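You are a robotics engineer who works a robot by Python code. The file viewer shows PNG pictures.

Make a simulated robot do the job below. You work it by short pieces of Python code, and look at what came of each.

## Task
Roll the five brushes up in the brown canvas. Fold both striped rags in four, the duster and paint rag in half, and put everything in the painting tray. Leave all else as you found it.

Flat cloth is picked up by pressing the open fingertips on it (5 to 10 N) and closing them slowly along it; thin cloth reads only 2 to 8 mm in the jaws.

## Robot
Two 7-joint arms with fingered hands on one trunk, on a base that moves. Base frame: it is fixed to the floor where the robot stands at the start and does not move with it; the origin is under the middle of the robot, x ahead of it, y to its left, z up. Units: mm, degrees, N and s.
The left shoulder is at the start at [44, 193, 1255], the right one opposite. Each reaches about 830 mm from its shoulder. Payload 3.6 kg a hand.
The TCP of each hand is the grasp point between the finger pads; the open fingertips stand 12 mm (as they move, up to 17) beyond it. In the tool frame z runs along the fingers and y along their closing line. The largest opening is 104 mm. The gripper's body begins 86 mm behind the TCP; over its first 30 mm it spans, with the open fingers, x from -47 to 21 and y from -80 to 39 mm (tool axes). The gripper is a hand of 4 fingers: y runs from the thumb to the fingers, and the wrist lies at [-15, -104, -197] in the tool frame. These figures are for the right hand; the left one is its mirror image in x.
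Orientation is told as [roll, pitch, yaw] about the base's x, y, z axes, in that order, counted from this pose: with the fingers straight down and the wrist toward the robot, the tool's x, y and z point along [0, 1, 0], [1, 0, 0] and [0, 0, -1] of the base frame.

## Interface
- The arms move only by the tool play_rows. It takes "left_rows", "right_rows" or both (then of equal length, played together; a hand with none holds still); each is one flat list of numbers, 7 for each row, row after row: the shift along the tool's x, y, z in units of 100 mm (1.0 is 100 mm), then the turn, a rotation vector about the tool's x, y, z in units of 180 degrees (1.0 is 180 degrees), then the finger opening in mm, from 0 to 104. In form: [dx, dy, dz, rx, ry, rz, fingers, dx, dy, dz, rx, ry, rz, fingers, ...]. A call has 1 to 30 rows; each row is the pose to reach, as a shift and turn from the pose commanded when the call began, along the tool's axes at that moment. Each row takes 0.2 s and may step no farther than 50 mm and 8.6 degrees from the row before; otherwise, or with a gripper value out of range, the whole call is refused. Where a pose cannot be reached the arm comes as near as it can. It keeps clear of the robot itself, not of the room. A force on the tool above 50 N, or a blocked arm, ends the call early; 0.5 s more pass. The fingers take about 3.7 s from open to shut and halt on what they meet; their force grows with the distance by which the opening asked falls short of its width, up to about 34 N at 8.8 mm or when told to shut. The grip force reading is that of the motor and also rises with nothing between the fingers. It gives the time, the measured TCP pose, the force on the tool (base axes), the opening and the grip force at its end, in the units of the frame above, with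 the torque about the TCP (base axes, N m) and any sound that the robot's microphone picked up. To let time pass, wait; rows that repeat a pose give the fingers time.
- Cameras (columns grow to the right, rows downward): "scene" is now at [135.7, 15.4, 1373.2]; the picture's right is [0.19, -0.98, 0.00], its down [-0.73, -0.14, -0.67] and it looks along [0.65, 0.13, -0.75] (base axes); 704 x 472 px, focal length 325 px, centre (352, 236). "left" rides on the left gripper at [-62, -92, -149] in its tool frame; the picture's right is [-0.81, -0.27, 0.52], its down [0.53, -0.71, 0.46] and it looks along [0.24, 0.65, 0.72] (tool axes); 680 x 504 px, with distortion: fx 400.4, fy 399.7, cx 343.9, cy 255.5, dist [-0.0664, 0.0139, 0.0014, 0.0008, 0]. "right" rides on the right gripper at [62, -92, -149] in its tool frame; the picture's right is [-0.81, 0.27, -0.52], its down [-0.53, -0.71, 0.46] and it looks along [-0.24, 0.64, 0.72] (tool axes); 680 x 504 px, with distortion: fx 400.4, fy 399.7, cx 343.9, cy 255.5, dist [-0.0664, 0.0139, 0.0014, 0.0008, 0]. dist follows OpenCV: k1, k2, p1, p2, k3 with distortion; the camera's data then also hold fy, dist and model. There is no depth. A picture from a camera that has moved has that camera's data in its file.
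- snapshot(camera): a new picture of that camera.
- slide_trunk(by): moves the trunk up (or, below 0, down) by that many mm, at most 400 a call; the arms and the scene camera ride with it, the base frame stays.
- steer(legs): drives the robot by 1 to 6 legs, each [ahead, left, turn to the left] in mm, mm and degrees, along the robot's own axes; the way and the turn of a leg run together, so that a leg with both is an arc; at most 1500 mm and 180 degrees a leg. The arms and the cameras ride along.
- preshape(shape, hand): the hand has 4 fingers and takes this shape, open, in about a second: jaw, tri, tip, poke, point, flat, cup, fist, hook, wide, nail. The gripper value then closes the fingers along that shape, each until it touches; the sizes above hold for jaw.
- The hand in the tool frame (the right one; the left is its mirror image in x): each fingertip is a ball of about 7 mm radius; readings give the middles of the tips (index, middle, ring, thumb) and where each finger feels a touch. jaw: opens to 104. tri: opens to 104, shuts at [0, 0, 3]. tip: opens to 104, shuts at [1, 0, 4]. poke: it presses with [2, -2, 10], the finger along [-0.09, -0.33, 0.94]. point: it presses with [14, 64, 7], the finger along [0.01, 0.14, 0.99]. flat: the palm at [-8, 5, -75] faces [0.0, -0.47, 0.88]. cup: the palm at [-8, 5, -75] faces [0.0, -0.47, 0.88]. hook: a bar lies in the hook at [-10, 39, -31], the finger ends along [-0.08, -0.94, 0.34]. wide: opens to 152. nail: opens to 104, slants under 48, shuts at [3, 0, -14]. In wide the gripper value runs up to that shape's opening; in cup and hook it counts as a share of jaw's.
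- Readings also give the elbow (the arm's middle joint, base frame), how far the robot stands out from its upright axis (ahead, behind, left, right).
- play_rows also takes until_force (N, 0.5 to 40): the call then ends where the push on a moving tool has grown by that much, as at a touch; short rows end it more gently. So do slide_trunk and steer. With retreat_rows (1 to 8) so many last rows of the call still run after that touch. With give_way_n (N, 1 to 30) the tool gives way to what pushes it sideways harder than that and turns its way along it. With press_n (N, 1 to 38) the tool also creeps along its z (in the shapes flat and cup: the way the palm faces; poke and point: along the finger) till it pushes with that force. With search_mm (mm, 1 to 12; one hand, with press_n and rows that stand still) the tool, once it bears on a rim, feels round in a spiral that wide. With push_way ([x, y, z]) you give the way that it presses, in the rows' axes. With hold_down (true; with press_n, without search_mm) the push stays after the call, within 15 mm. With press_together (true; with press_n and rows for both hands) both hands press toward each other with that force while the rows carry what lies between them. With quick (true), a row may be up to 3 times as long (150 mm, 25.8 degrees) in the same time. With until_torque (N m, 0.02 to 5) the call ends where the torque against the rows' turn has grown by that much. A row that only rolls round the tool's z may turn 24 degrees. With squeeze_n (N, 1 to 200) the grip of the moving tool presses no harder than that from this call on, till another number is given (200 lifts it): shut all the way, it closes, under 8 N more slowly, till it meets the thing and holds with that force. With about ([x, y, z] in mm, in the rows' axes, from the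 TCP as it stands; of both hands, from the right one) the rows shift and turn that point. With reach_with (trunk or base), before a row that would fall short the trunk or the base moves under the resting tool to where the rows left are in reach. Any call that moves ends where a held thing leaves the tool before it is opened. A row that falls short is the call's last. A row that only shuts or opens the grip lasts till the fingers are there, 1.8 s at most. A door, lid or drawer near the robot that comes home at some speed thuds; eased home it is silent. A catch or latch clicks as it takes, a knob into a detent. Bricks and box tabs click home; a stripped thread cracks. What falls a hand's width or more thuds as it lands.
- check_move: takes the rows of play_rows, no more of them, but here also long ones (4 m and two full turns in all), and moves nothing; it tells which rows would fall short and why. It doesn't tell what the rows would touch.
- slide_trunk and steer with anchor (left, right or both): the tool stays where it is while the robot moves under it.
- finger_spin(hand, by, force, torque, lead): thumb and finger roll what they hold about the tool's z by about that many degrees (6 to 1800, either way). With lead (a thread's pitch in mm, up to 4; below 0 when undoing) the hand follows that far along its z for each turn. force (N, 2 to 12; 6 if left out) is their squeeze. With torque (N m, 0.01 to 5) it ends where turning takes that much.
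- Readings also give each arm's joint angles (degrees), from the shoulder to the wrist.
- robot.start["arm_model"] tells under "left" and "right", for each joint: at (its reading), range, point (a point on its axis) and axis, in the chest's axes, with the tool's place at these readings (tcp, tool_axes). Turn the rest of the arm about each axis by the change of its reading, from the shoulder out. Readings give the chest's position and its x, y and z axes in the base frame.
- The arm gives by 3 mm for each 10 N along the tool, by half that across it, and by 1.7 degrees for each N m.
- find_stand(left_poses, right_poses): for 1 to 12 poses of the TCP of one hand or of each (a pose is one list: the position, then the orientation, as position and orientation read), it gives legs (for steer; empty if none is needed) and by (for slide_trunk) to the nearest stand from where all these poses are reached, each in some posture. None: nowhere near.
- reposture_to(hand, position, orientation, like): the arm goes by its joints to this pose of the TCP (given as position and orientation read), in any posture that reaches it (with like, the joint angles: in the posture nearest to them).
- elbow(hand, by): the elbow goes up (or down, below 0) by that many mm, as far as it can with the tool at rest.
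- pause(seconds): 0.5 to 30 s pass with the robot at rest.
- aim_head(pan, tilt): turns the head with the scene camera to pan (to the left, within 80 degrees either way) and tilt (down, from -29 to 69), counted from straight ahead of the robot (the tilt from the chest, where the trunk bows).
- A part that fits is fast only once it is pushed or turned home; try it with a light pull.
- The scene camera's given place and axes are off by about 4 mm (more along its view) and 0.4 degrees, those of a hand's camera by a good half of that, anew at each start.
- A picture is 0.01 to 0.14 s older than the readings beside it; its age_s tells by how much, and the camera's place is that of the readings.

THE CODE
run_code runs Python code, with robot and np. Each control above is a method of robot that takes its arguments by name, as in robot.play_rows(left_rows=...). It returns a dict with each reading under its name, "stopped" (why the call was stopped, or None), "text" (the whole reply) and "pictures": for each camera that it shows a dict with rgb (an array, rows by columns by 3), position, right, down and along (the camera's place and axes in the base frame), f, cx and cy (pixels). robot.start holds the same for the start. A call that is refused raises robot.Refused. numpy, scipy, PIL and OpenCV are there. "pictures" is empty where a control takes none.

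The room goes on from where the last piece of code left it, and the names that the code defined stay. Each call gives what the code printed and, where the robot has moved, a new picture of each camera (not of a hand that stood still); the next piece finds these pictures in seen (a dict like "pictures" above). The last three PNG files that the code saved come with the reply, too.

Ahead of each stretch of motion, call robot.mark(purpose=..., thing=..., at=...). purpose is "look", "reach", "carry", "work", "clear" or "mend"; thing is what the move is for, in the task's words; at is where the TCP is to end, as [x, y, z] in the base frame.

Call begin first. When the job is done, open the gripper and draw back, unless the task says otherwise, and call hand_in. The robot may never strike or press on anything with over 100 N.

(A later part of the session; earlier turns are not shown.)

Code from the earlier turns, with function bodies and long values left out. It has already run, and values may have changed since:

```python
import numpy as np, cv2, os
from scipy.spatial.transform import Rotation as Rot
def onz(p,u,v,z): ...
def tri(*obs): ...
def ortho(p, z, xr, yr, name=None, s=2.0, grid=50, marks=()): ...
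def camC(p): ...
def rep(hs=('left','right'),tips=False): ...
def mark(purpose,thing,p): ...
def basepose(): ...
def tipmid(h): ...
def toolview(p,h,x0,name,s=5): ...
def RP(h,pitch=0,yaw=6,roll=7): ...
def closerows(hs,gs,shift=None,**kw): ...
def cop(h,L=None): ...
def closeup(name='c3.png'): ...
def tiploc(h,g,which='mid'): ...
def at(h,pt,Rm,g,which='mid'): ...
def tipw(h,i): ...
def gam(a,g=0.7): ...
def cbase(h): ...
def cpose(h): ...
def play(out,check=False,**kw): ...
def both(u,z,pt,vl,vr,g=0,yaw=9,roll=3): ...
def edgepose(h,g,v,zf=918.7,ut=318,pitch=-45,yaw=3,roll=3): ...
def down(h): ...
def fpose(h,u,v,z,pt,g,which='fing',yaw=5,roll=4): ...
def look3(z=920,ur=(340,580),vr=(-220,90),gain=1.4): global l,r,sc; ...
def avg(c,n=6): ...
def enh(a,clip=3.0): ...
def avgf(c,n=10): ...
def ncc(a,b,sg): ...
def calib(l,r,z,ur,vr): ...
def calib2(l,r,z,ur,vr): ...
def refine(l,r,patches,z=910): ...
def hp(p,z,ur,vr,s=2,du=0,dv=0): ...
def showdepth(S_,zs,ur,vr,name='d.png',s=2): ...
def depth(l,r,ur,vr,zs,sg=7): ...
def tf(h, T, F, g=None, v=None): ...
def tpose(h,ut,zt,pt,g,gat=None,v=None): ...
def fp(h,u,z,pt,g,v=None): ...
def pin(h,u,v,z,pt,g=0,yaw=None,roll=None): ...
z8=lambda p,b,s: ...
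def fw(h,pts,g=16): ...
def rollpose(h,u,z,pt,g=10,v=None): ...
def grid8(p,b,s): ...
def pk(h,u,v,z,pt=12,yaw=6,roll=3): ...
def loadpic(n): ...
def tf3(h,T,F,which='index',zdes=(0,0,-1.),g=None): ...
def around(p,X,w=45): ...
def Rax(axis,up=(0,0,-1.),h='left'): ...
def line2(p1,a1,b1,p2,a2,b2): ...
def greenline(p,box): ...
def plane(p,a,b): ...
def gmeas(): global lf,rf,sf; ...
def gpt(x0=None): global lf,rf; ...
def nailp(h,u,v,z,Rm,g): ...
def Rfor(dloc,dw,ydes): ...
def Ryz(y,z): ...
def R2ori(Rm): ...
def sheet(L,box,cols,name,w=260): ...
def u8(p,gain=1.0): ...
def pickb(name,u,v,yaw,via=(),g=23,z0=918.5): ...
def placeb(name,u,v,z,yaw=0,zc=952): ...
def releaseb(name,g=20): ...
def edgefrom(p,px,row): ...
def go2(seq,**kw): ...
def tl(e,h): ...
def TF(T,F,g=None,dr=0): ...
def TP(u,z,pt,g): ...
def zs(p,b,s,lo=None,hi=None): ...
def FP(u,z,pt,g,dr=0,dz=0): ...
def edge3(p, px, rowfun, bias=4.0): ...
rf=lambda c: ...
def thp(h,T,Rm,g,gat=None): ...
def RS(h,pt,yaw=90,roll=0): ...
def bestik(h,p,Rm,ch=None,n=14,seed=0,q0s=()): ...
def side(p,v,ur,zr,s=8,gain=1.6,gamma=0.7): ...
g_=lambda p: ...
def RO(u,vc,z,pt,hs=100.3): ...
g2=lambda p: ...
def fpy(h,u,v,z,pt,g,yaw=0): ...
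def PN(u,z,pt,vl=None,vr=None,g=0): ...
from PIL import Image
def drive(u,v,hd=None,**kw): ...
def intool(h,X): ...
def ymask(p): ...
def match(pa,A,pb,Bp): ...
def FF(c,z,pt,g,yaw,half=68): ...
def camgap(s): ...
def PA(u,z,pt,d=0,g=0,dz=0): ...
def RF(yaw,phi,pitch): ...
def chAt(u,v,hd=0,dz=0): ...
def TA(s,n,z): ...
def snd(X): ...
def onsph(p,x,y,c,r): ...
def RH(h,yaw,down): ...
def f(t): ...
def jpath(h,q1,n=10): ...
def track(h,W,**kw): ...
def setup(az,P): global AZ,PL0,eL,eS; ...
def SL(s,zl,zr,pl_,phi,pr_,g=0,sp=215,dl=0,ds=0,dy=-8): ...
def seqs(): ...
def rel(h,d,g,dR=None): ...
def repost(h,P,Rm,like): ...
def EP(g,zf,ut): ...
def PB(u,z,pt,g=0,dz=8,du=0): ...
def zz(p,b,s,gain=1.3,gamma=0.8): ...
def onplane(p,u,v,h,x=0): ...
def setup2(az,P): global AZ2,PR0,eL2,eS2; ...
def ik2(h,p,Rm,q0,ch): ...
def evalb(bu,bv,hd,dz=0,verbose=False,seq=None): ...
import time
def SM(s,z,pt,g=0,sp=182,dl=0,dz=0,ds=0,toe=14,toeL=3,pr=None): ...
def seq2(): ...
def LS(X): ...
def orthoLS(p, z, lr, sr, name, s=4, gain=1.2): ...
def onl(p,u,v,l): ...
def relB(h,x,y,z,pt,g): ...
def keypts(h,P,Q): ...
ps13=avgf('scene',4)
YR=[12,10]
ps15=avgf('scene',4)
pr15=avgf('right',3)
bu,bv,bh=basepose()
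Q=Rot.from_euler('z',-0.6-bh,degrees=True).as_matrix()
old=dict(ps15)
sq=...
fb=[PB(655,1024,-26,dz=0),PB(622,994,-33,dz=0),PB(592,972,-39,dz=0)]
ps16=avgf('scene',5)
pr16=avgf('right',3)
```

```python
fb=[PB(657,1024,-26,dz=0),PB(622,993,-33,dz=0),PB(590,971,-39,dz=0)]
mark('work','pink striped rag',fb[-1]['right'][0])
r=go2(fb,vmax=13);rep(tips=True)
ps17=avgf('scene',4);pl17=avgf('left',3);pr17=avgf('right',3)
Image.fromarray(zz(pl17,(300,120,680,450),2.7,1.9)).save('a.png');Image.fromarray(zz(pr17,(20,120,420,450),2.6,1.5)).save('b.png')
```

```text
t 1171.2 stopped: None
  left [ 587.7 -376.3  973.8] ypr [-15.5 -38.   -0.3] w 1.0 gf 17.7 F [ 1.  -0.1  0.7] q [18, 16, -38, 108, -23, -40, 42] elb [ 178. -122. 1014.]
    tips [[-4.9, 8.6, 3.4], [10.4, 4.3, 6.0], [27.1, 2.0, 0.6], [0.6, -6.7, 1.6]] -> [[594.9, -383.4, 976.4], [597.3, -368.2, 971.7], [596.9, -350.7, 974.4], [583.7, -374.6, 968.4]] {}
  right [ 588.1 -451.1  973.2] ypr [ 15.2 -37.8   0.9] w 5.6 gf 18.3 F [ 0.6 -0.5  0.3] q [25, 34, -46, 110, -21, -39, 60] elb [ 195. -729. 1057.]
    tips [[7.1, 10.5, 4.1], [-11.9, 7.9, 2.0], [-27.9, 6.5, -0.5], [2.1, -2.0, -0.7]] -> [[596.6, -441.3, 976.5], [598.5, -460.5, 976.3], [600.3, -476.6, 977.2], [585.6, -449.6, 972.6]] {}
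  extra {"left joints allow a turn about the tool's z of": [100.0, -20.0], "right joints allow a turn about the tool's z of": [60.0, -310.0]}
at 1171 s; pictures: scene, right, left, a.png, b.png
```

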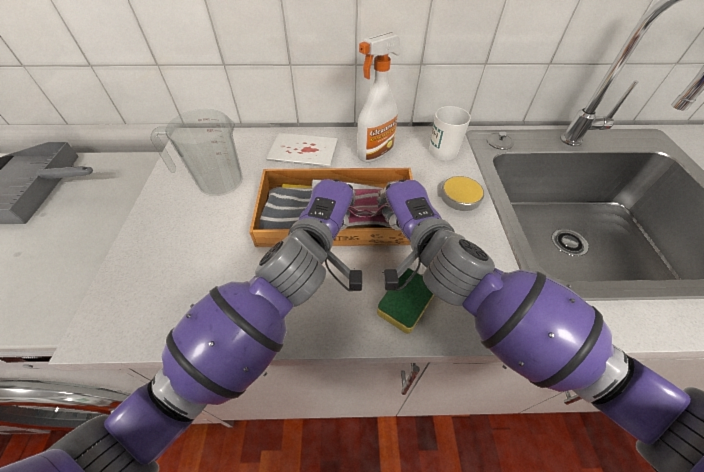

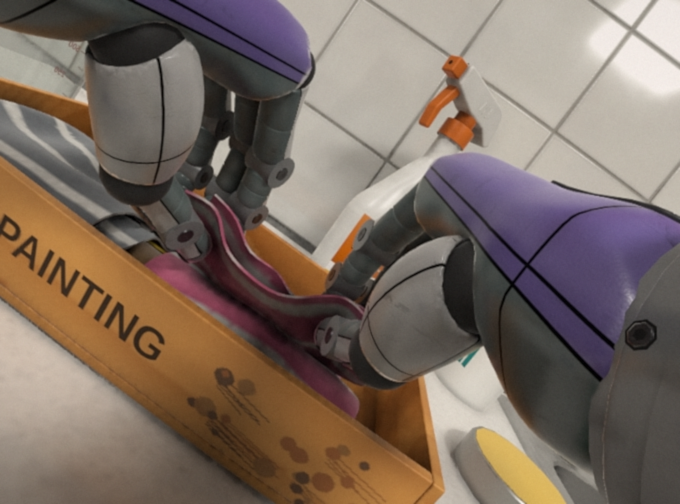

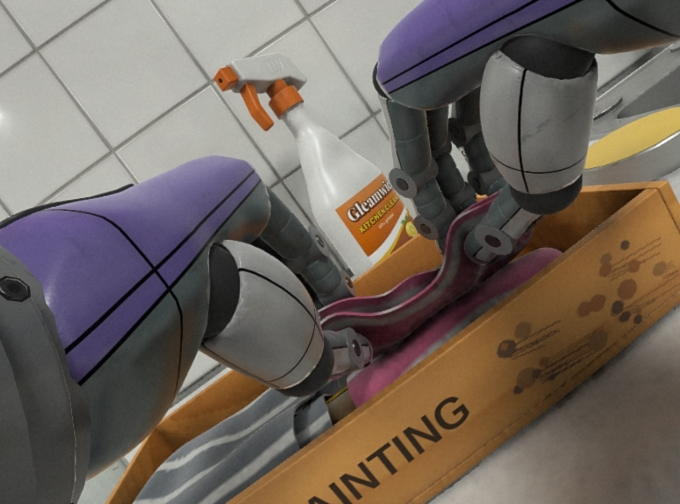

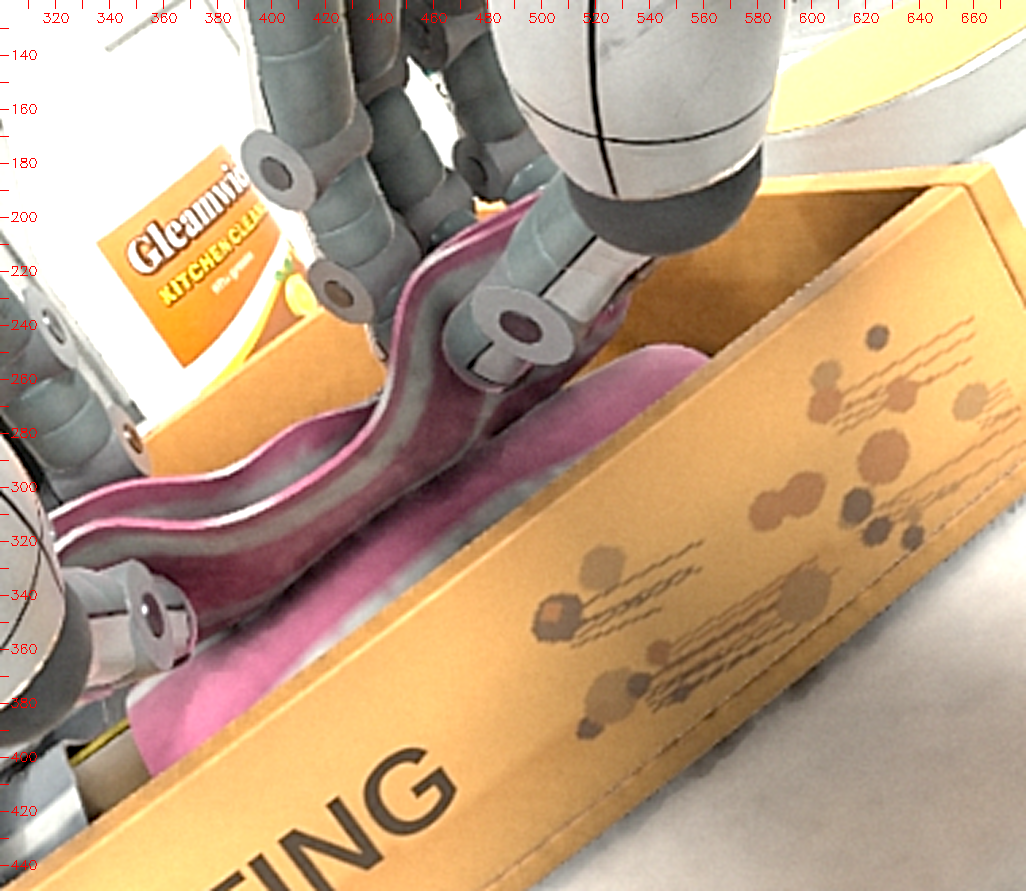

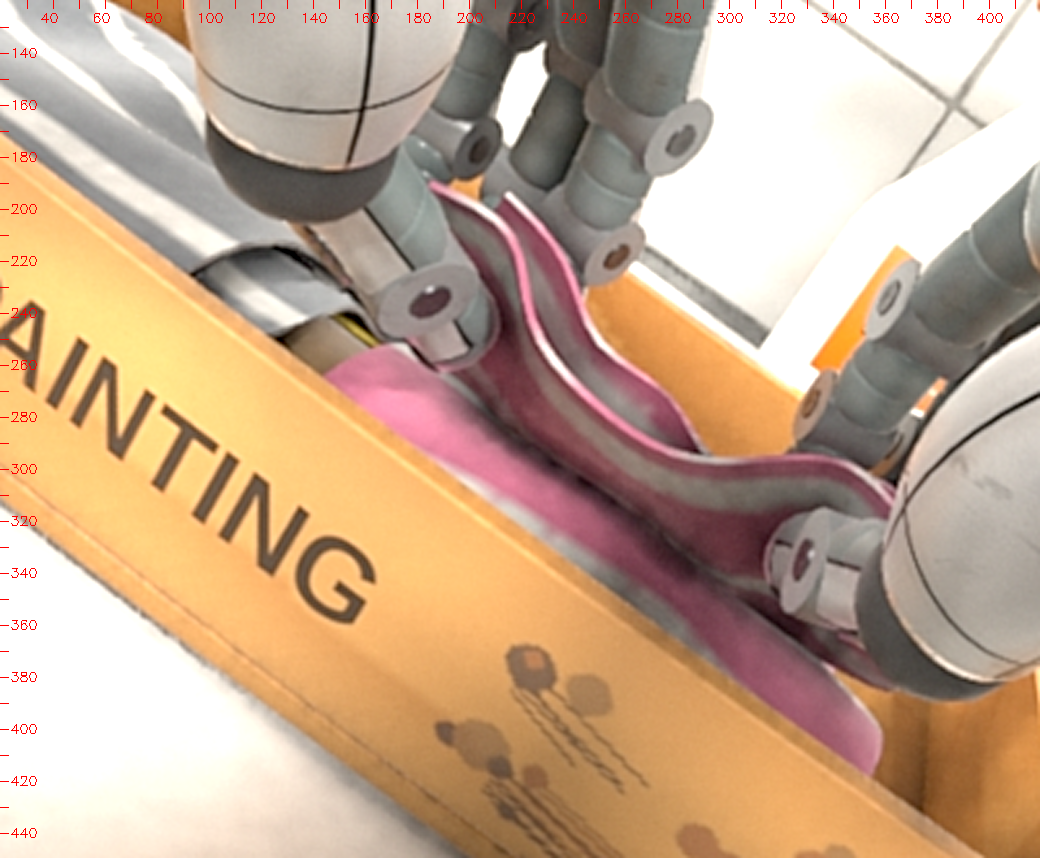

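```python
def TP(u,z,pt,g,dv=0): return dict(left=thp('left',(u,-374.5+dv,z),RP('left',pt,*YR),g),right=thp('right',(u,-452.5-dv,z),RP('right',pt,*YR),g))
sq=[TP(583,971,-39,10),TP(580,973,-39,21),TP(566,976,-38,27,3),TP(549,983,-35,31,6)]
aw=[PB(550,1030,-26,g=36,dz=0),PB(505,1095,-15,g=42,dz=0)]
for k,dv in((0,22),(1,75)):
    aw[k]=dict(left=(aw[k]['left'][0]+[0,dv,0],*aw[k]['left'][1:]),right=(aw[k]['right'][0]-[0,dv,0],*aw[k]['right'][1:]))
print([camgap(s) for s in sq+aw]);r=go2(sq+aw,check=True)
if 'every row' in r['text']:
    mark('clear','pink striped rag',aw[-1]['right'][0])
    r=go2(sq,vmax=9,gv=5,ease=False)
    if not r['stopped']: r=go2(aw,vmax=34)
    rep()
    ps18=avgf('scene',8);pl18=avgf('left',6);pr18=avgf('right',6)
    Image.fromarray(zz(ps18,(240,150,440,260),5,1.2)).save('a.png')
```

```text
[np.float64(43.2), np.float64(40.9), np.float64(45.6), np.float64(50.8), np.float64(88.9), np.float64(194.9)]
10 rows; every row is in reach
left fingertips at the last pose, as now bent (base frame): [[581.0, -138.0, 1097.0], [577.0, -123.0, 1093.0], [572.0, -106.0, 1094.0], [566.0, -134.0, 1094.0]]
right fingertips at the last pose, as now bent (base frame): [[645.0, -336.0, 1098.0], [653.0, -353.0, 1097.0], [660.0, -368.0, 1097.0], [637.0, -347.0, 1098.0]]
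t 1175.1 stopped: None
  left [ 504.5 -300.9 1098.1] ypr [-12.6 -14.6  -6.7] w 40.9 gf 0.1 F [ 0.1 -0.7  0.6] q [32, 27, -26, 137, 22, -92, 35] elb [ 242.  -60. 1062.]
  right [ 504.6 -526.9 1098.3] ypr [ 12.6 -14.9   6.9] w 42.7 gf 0.0 F [ 0.3 -0.1  0.1] q [42, 58, -38, 137, 37, -70, 52] elb [ 214. -828. 1173.]
  extra {"left joints allow a turn about the tool's z of": [240.0, -50.0], "right joints allow a turn about the tool's z of": [50.0, -230.0]}
at 1175 s; pictures: scene, right, left, a.png
```

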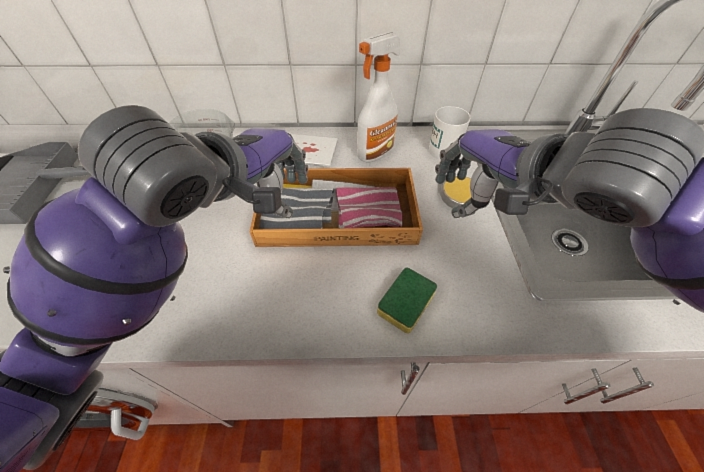

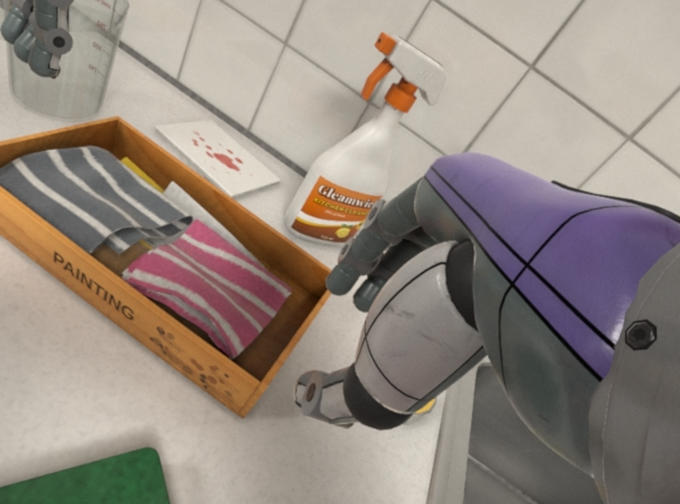

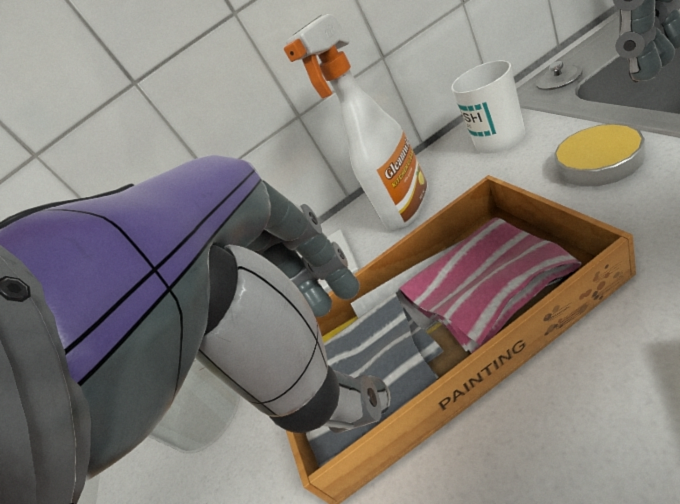

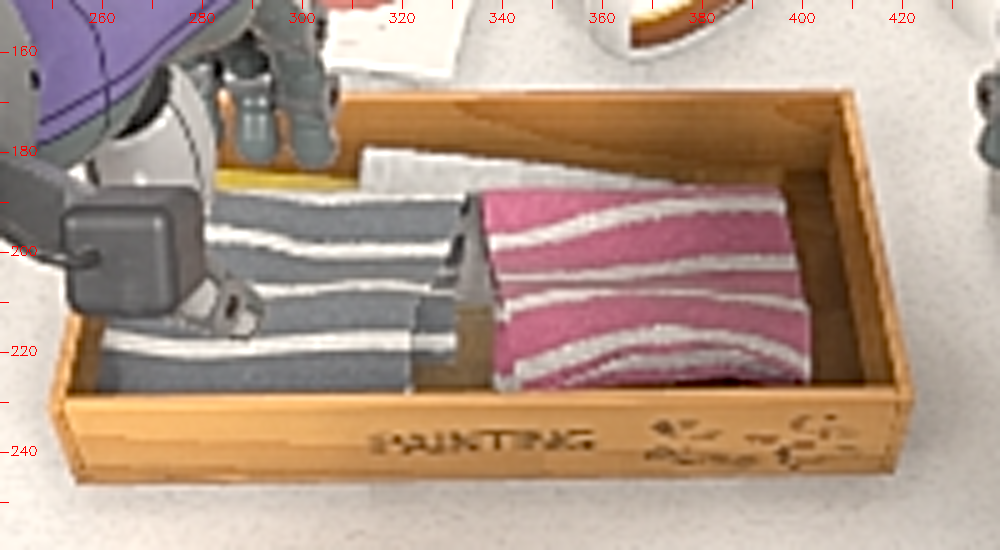

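```python
Image.fromarray(zz(pr18,(0,110,340,420),3.2,1.3)).save('a.png')
Image.fromarray(zz(pl18,(280,170,640,504),3,1.7)).save('b.png')
s0=robot.start['pictures']['scene']['rgb']
Image.fromarray(np.vstack([s0,u8(ps18)['rgb']])).resize((1056,1416)).save('c.png')
for nm,a,b in(('pink far-left',(192,220),(401,288)),('pink far-right',(291,292),(497,218)),('pink near-right',(234,358),(582,264)),('pink near-left',(123,275),(470,349))):
    print(nm,tri((pr18,*a),(pl18,*b)))
```

```text
pink far-left (array([ 670. , -352.6,  947.1]), [0.7, 0.7])
pink far-right (array([ 676.4, -479. ,  941.3]), [1.1, 1.1])
pink near-right (array([ 568.6, -479.9,  943.2]), [1.9, 1.9])
pink near-left (array([ 570.2, -362.2,  940.5]), [1.8, 1.8])
at 1175 s; pictures: a.png, b.png, c.png
```

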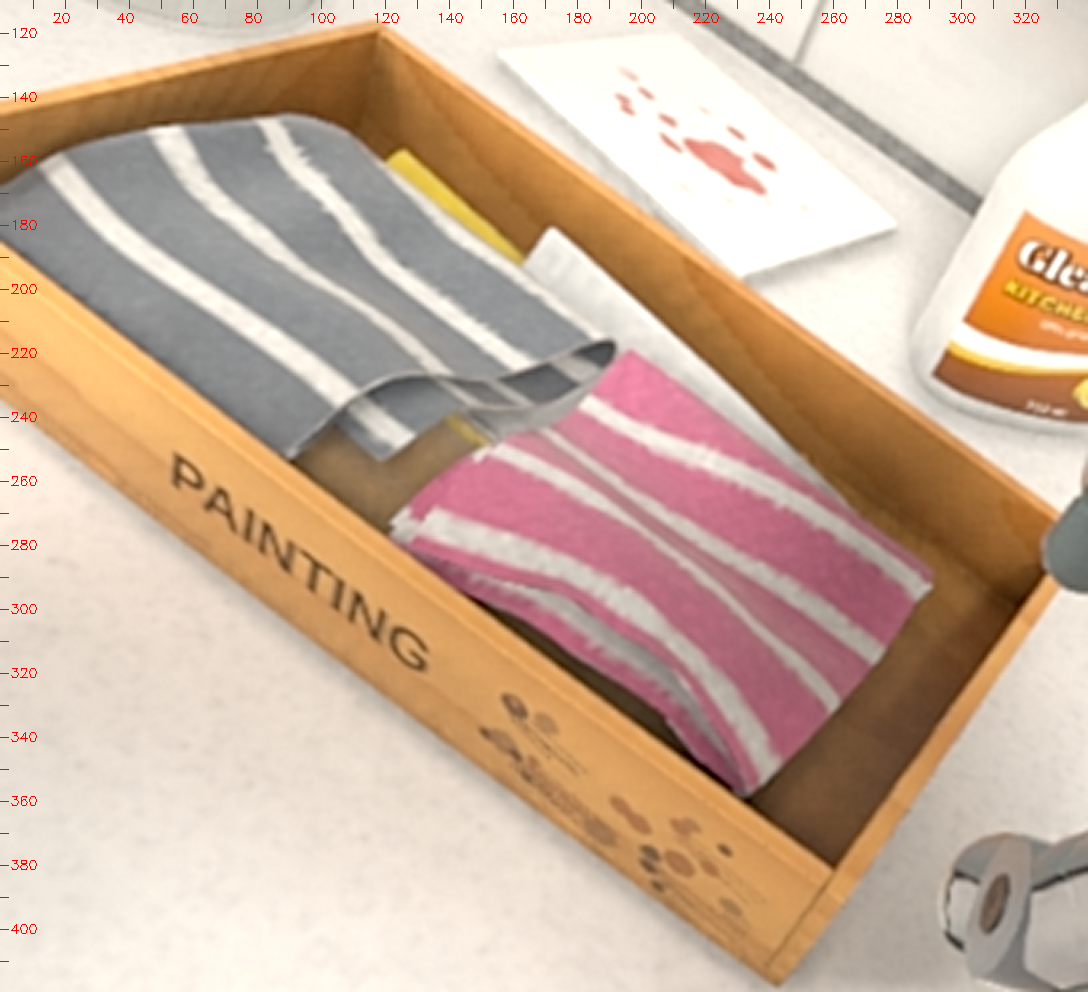

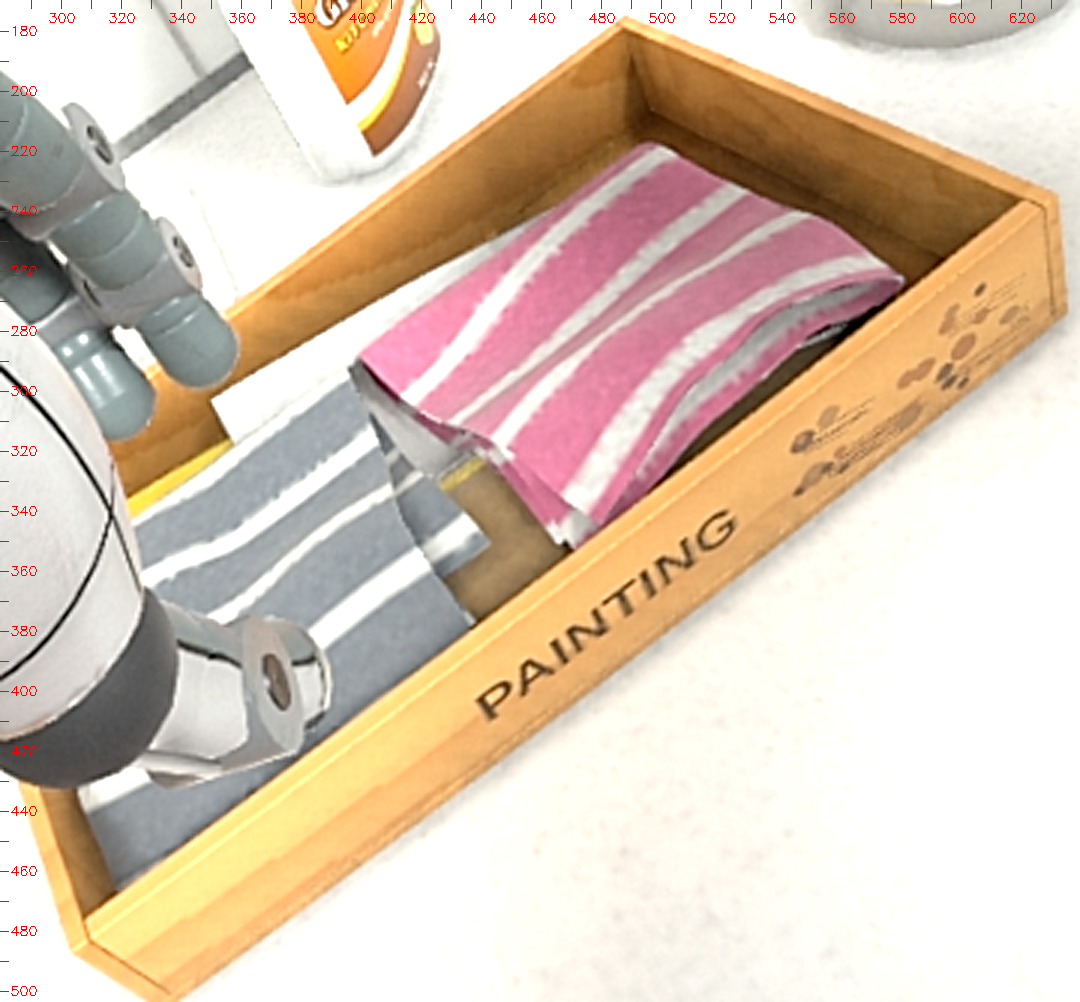

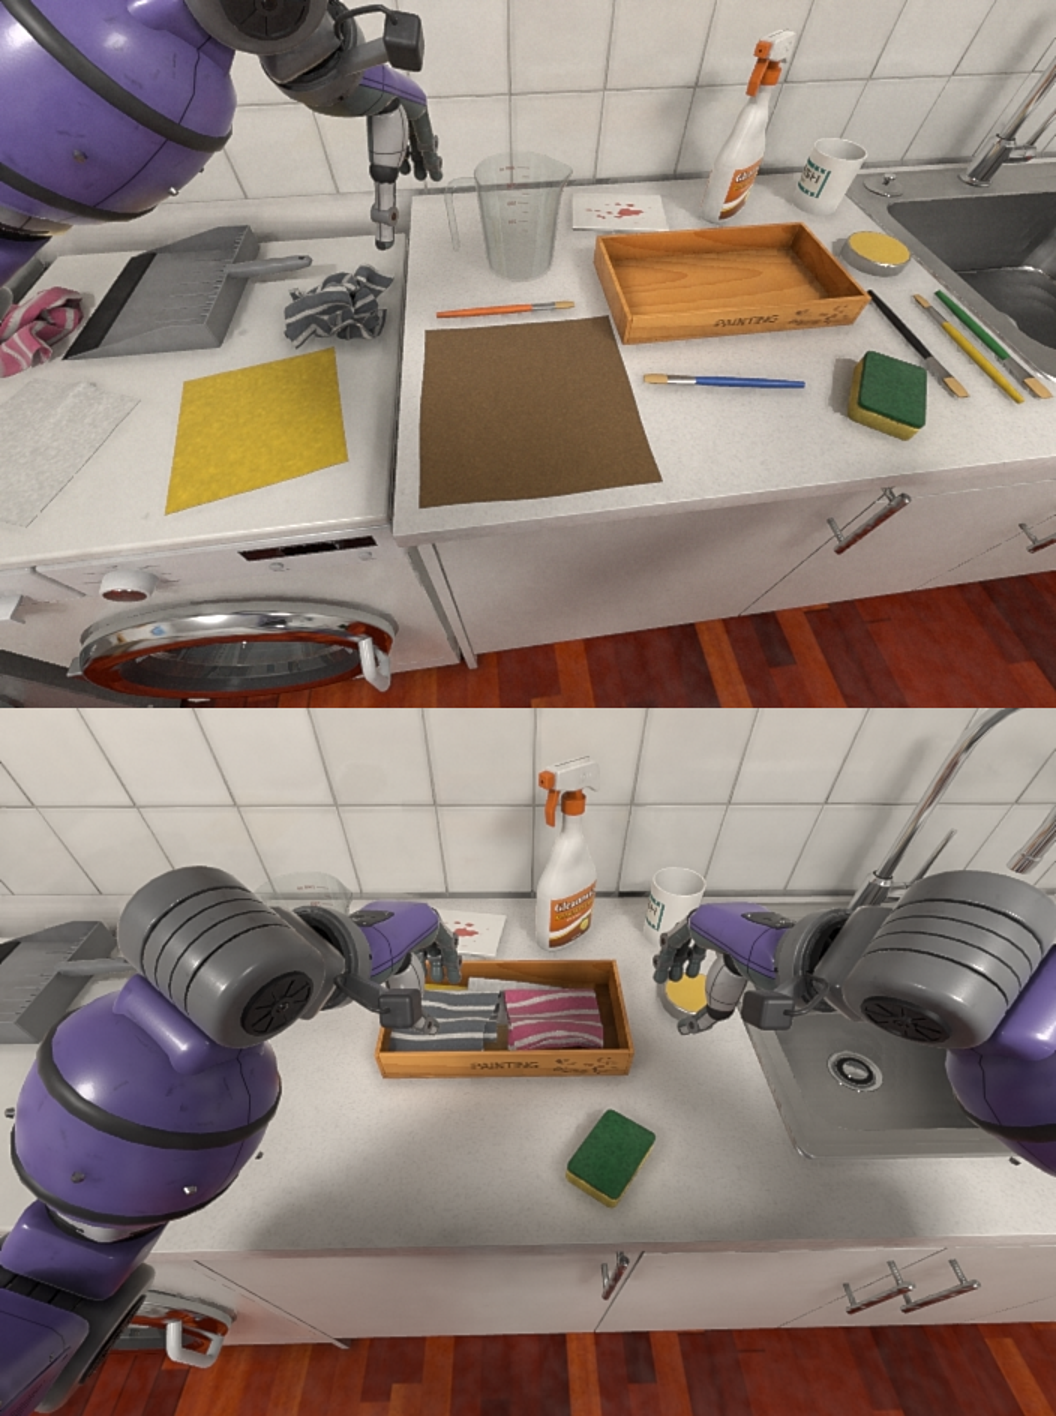

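```python
for nm,a,b in(('dark lower near-right',(120,253),(443,352)),('dark fold right',(192,217),(397,292)),('dark top stripe right',(110,236),(421,350))):
    print(nm,tri((pr18,*a),(pl18,*b)))
print('top edge at rim ray',[onz(pr18,91,253,z).round(1).tolist() for z in(935,945,955)],[onz(pl18,437,378,z).round(1).tolist() for z in(935,945,955)])
p0=camC(robot.start['pictures']['scene'])
a=ortho(p0,912,(330,930),(-700,100),None,s=1.2);b=ortho(u8(ps17),912,(330,930),(-700,100),None,s=1.2)
Image.fromarray(np.vstack([a,b])).save('a.png')
a=ortho(p0,852,(560,900),(200,700),None,s=1.4);b=ortho(u8(ps13),852,(560,900),(200,700),None,s=1.4)
Image.fromarray(np.vstack([a,b])).save('b.png')
```

```text
dark lower near-right (array([ 583.8, -343.5,  941.9]), [2.9, 2.9])
dark fold right (array([ 676.2, -347.5,  942.5]), [2.5, 2.5])
dark top stripe right (array([ 587.4, -329.2,  952.2]), [0.0, 0.0])
top edge at rim ray [[574.3, -324.5, 935.0], [567.2, -331.0, 945.0], [560.1, -337.5, 955.0]] [[568.2, -326.1, 935.0], [561.3, -325.8, 945.0], [554.4, -325.4, 955.0]]
at 1175 s; pictures: a.png, b.png
```

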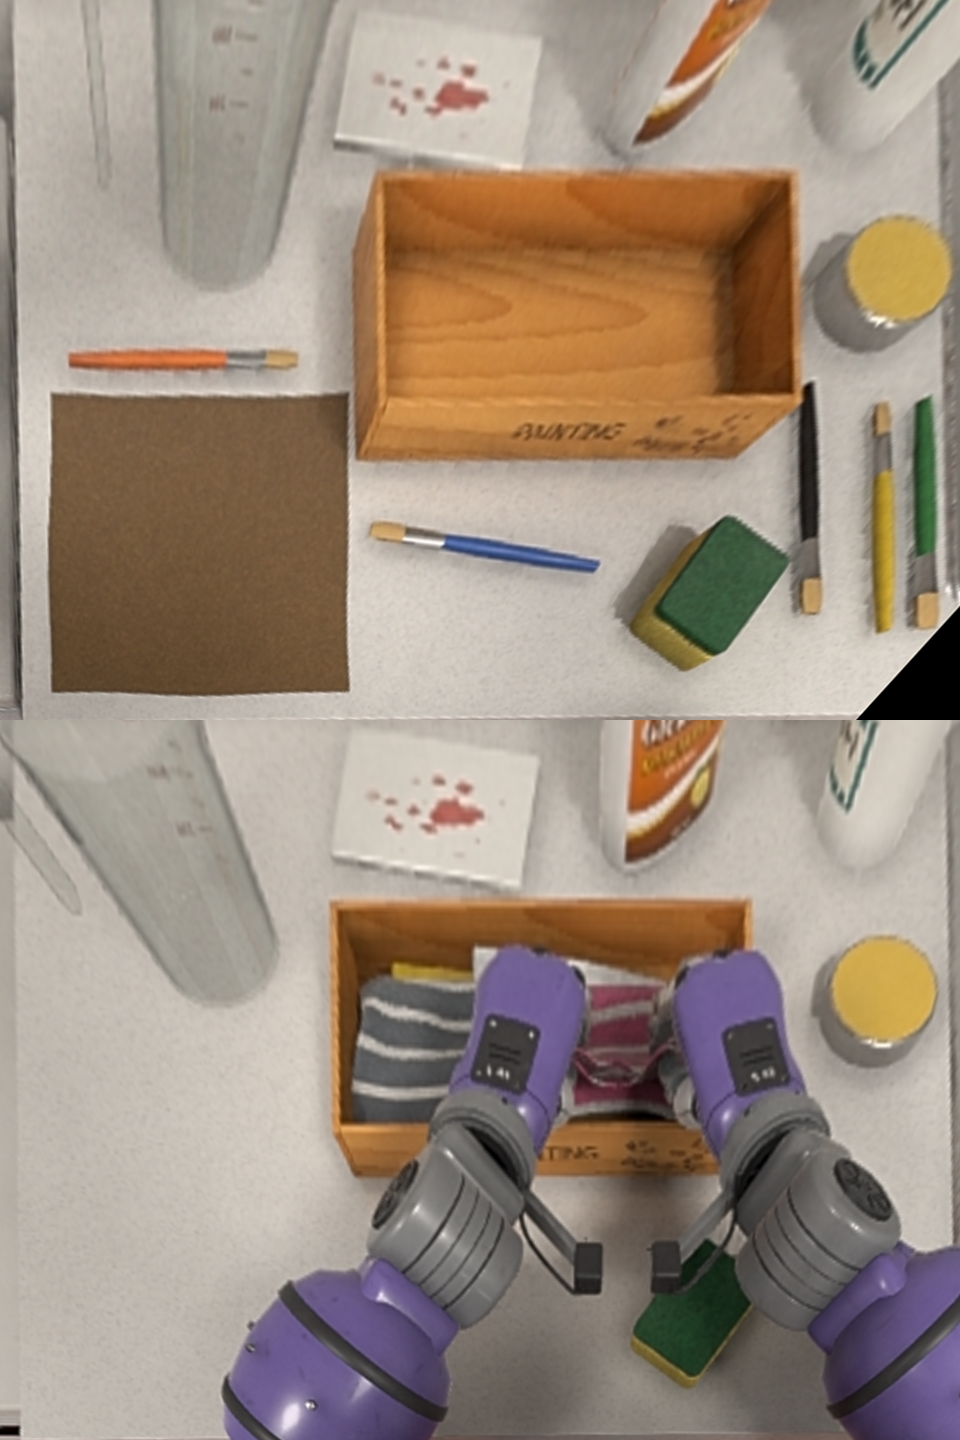

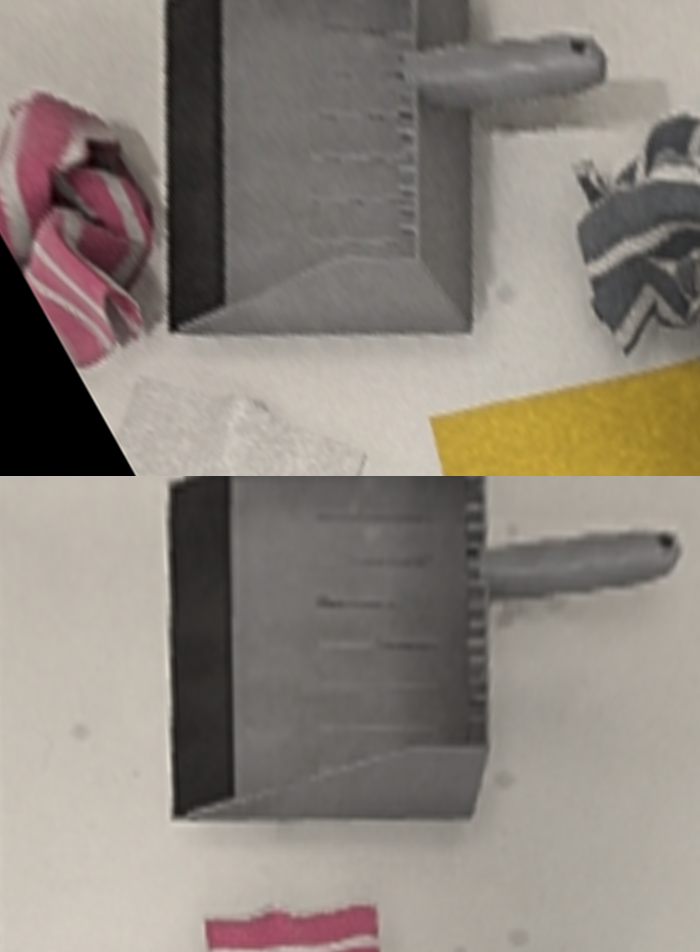

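```python
Image.fromarray(zz(pr15,(0,400,130,504),8,1.4)).save('a.png')
for q in[(50,482),(62,477),(95,471)]: print(q,[onz(pr15,*q,z).round(1).tolist() for z in(935,945,952)])
print('lower corner',tri((pr15,95.5,471),(pr18,120,253),(pl18,443,352)),tri((pr15,95.5,471),(ps15,331,220.5),(pr18,120,253)))
print('top stripe',tri((pr15,78,445),(pr18,110,236),(pl18,421,350)))
```

```text
(50, 482) [[563.8, -321.4, 935.0], [560.3, -323.8, 945.0], [557.8, -325.4, 952.0]]
(62, 477) [[571.4, -325.0, 935.0], [567.6, -327.3, 945.0], [565.0, -328.9, 952.0]]
(95, 471) [[589.2, -340.5, 935.0], [585.0, -342.4, 945.0], [582.1, -343.7, 952.0]]
lower corner (array([ 585.8, -342.7,  940.4]), [1.5, 2.2, 3.6]) (array([ 585.5, -343.7,  945.1]), [1.1, 0.8, 0.7])
top stripe (array([ 588.3, -325.4,  951.9]), [6.7, 3.1, 3.9])
at 1175 s; pictures: a.png
```

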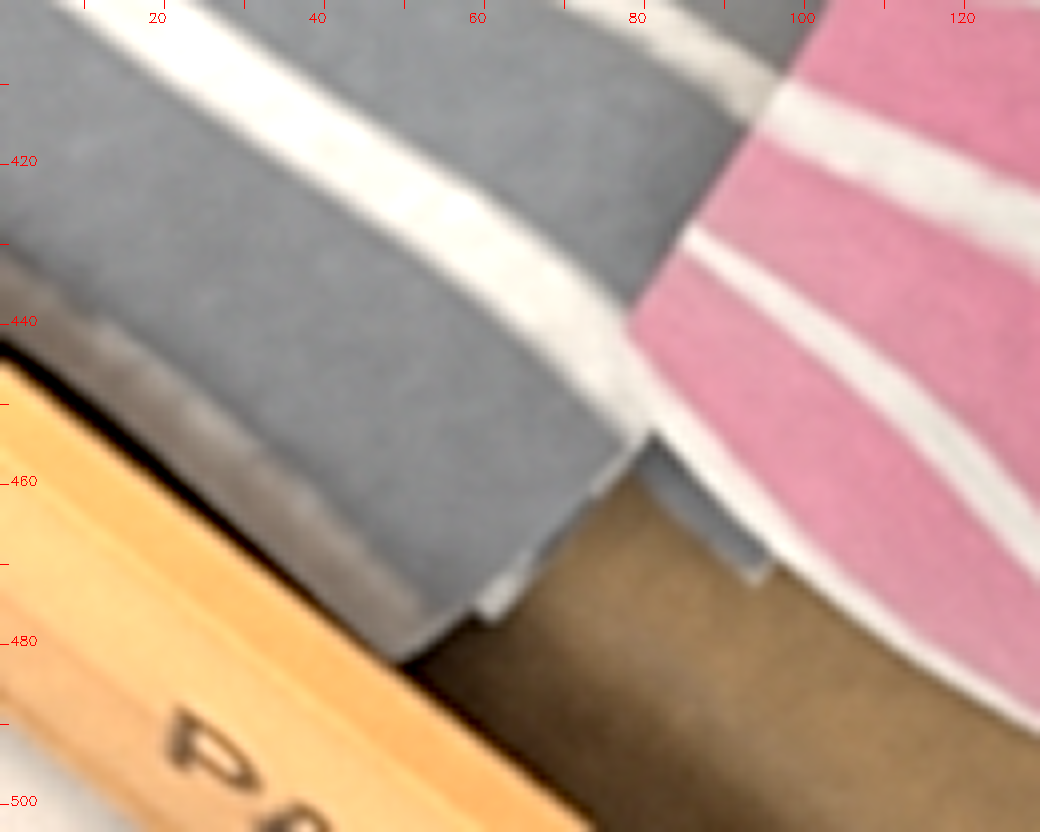

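```python
time.sleep(2)
pf=avgf('scene',6)
d=np.abs(pf['rgb']/pf['rgb'].mean()-ps18['rgb']/ps18['rgb'].mean())[160:250,245:430].mean(2)
print('max change',cv2.GaussianBlur(d,(0,0),1.5).max().round(3));rep()
Image.fromarray(zz(pf,(200,120,500,340),3.4,1.15)).save('a.png')
```

```text
max change 0.011
t 1175.1 stopped: None
  left [ 504.5 -300.9 1098.1] ypr [-12.6 -14.6  -6.7] w 40.9 gf 0.1 F [ 0.1 -0.7  0.6] q [32, 27, -26, 137, 22, -92, 35] elb [ 242.  -60. 1062.]
  right [ 504.6 -526.9 1098.3] ypr [ 12.6 -14.9   6.9] w 42.7 gf 0.0 F [ 0.3 -0.1  0.1] q [42, 58, -38, 137, 37, -70, 52] elb [ 214. -828. 1173.]
  extra {"left joints allow a turn about the tool's z of": [240.0, -50.0], "right joints allow a turn about the tool's z of": [50.0, -230.0]}
at 1175 s; pictures: a.png
```

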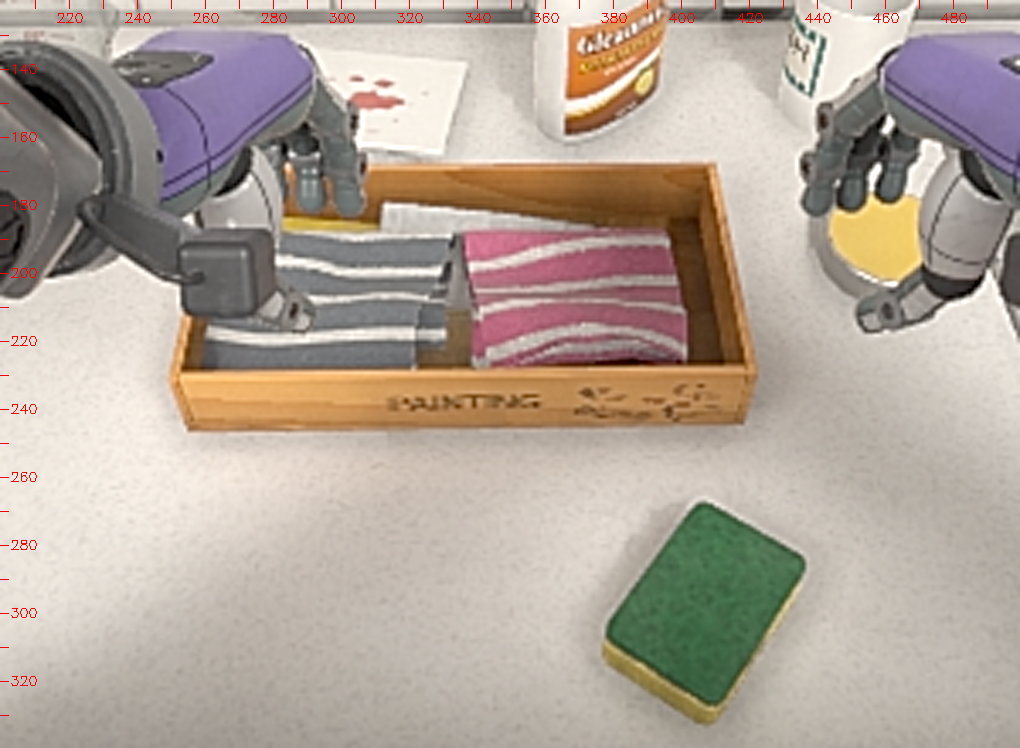

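Request:
hand_in()

```text
Handed in.
```

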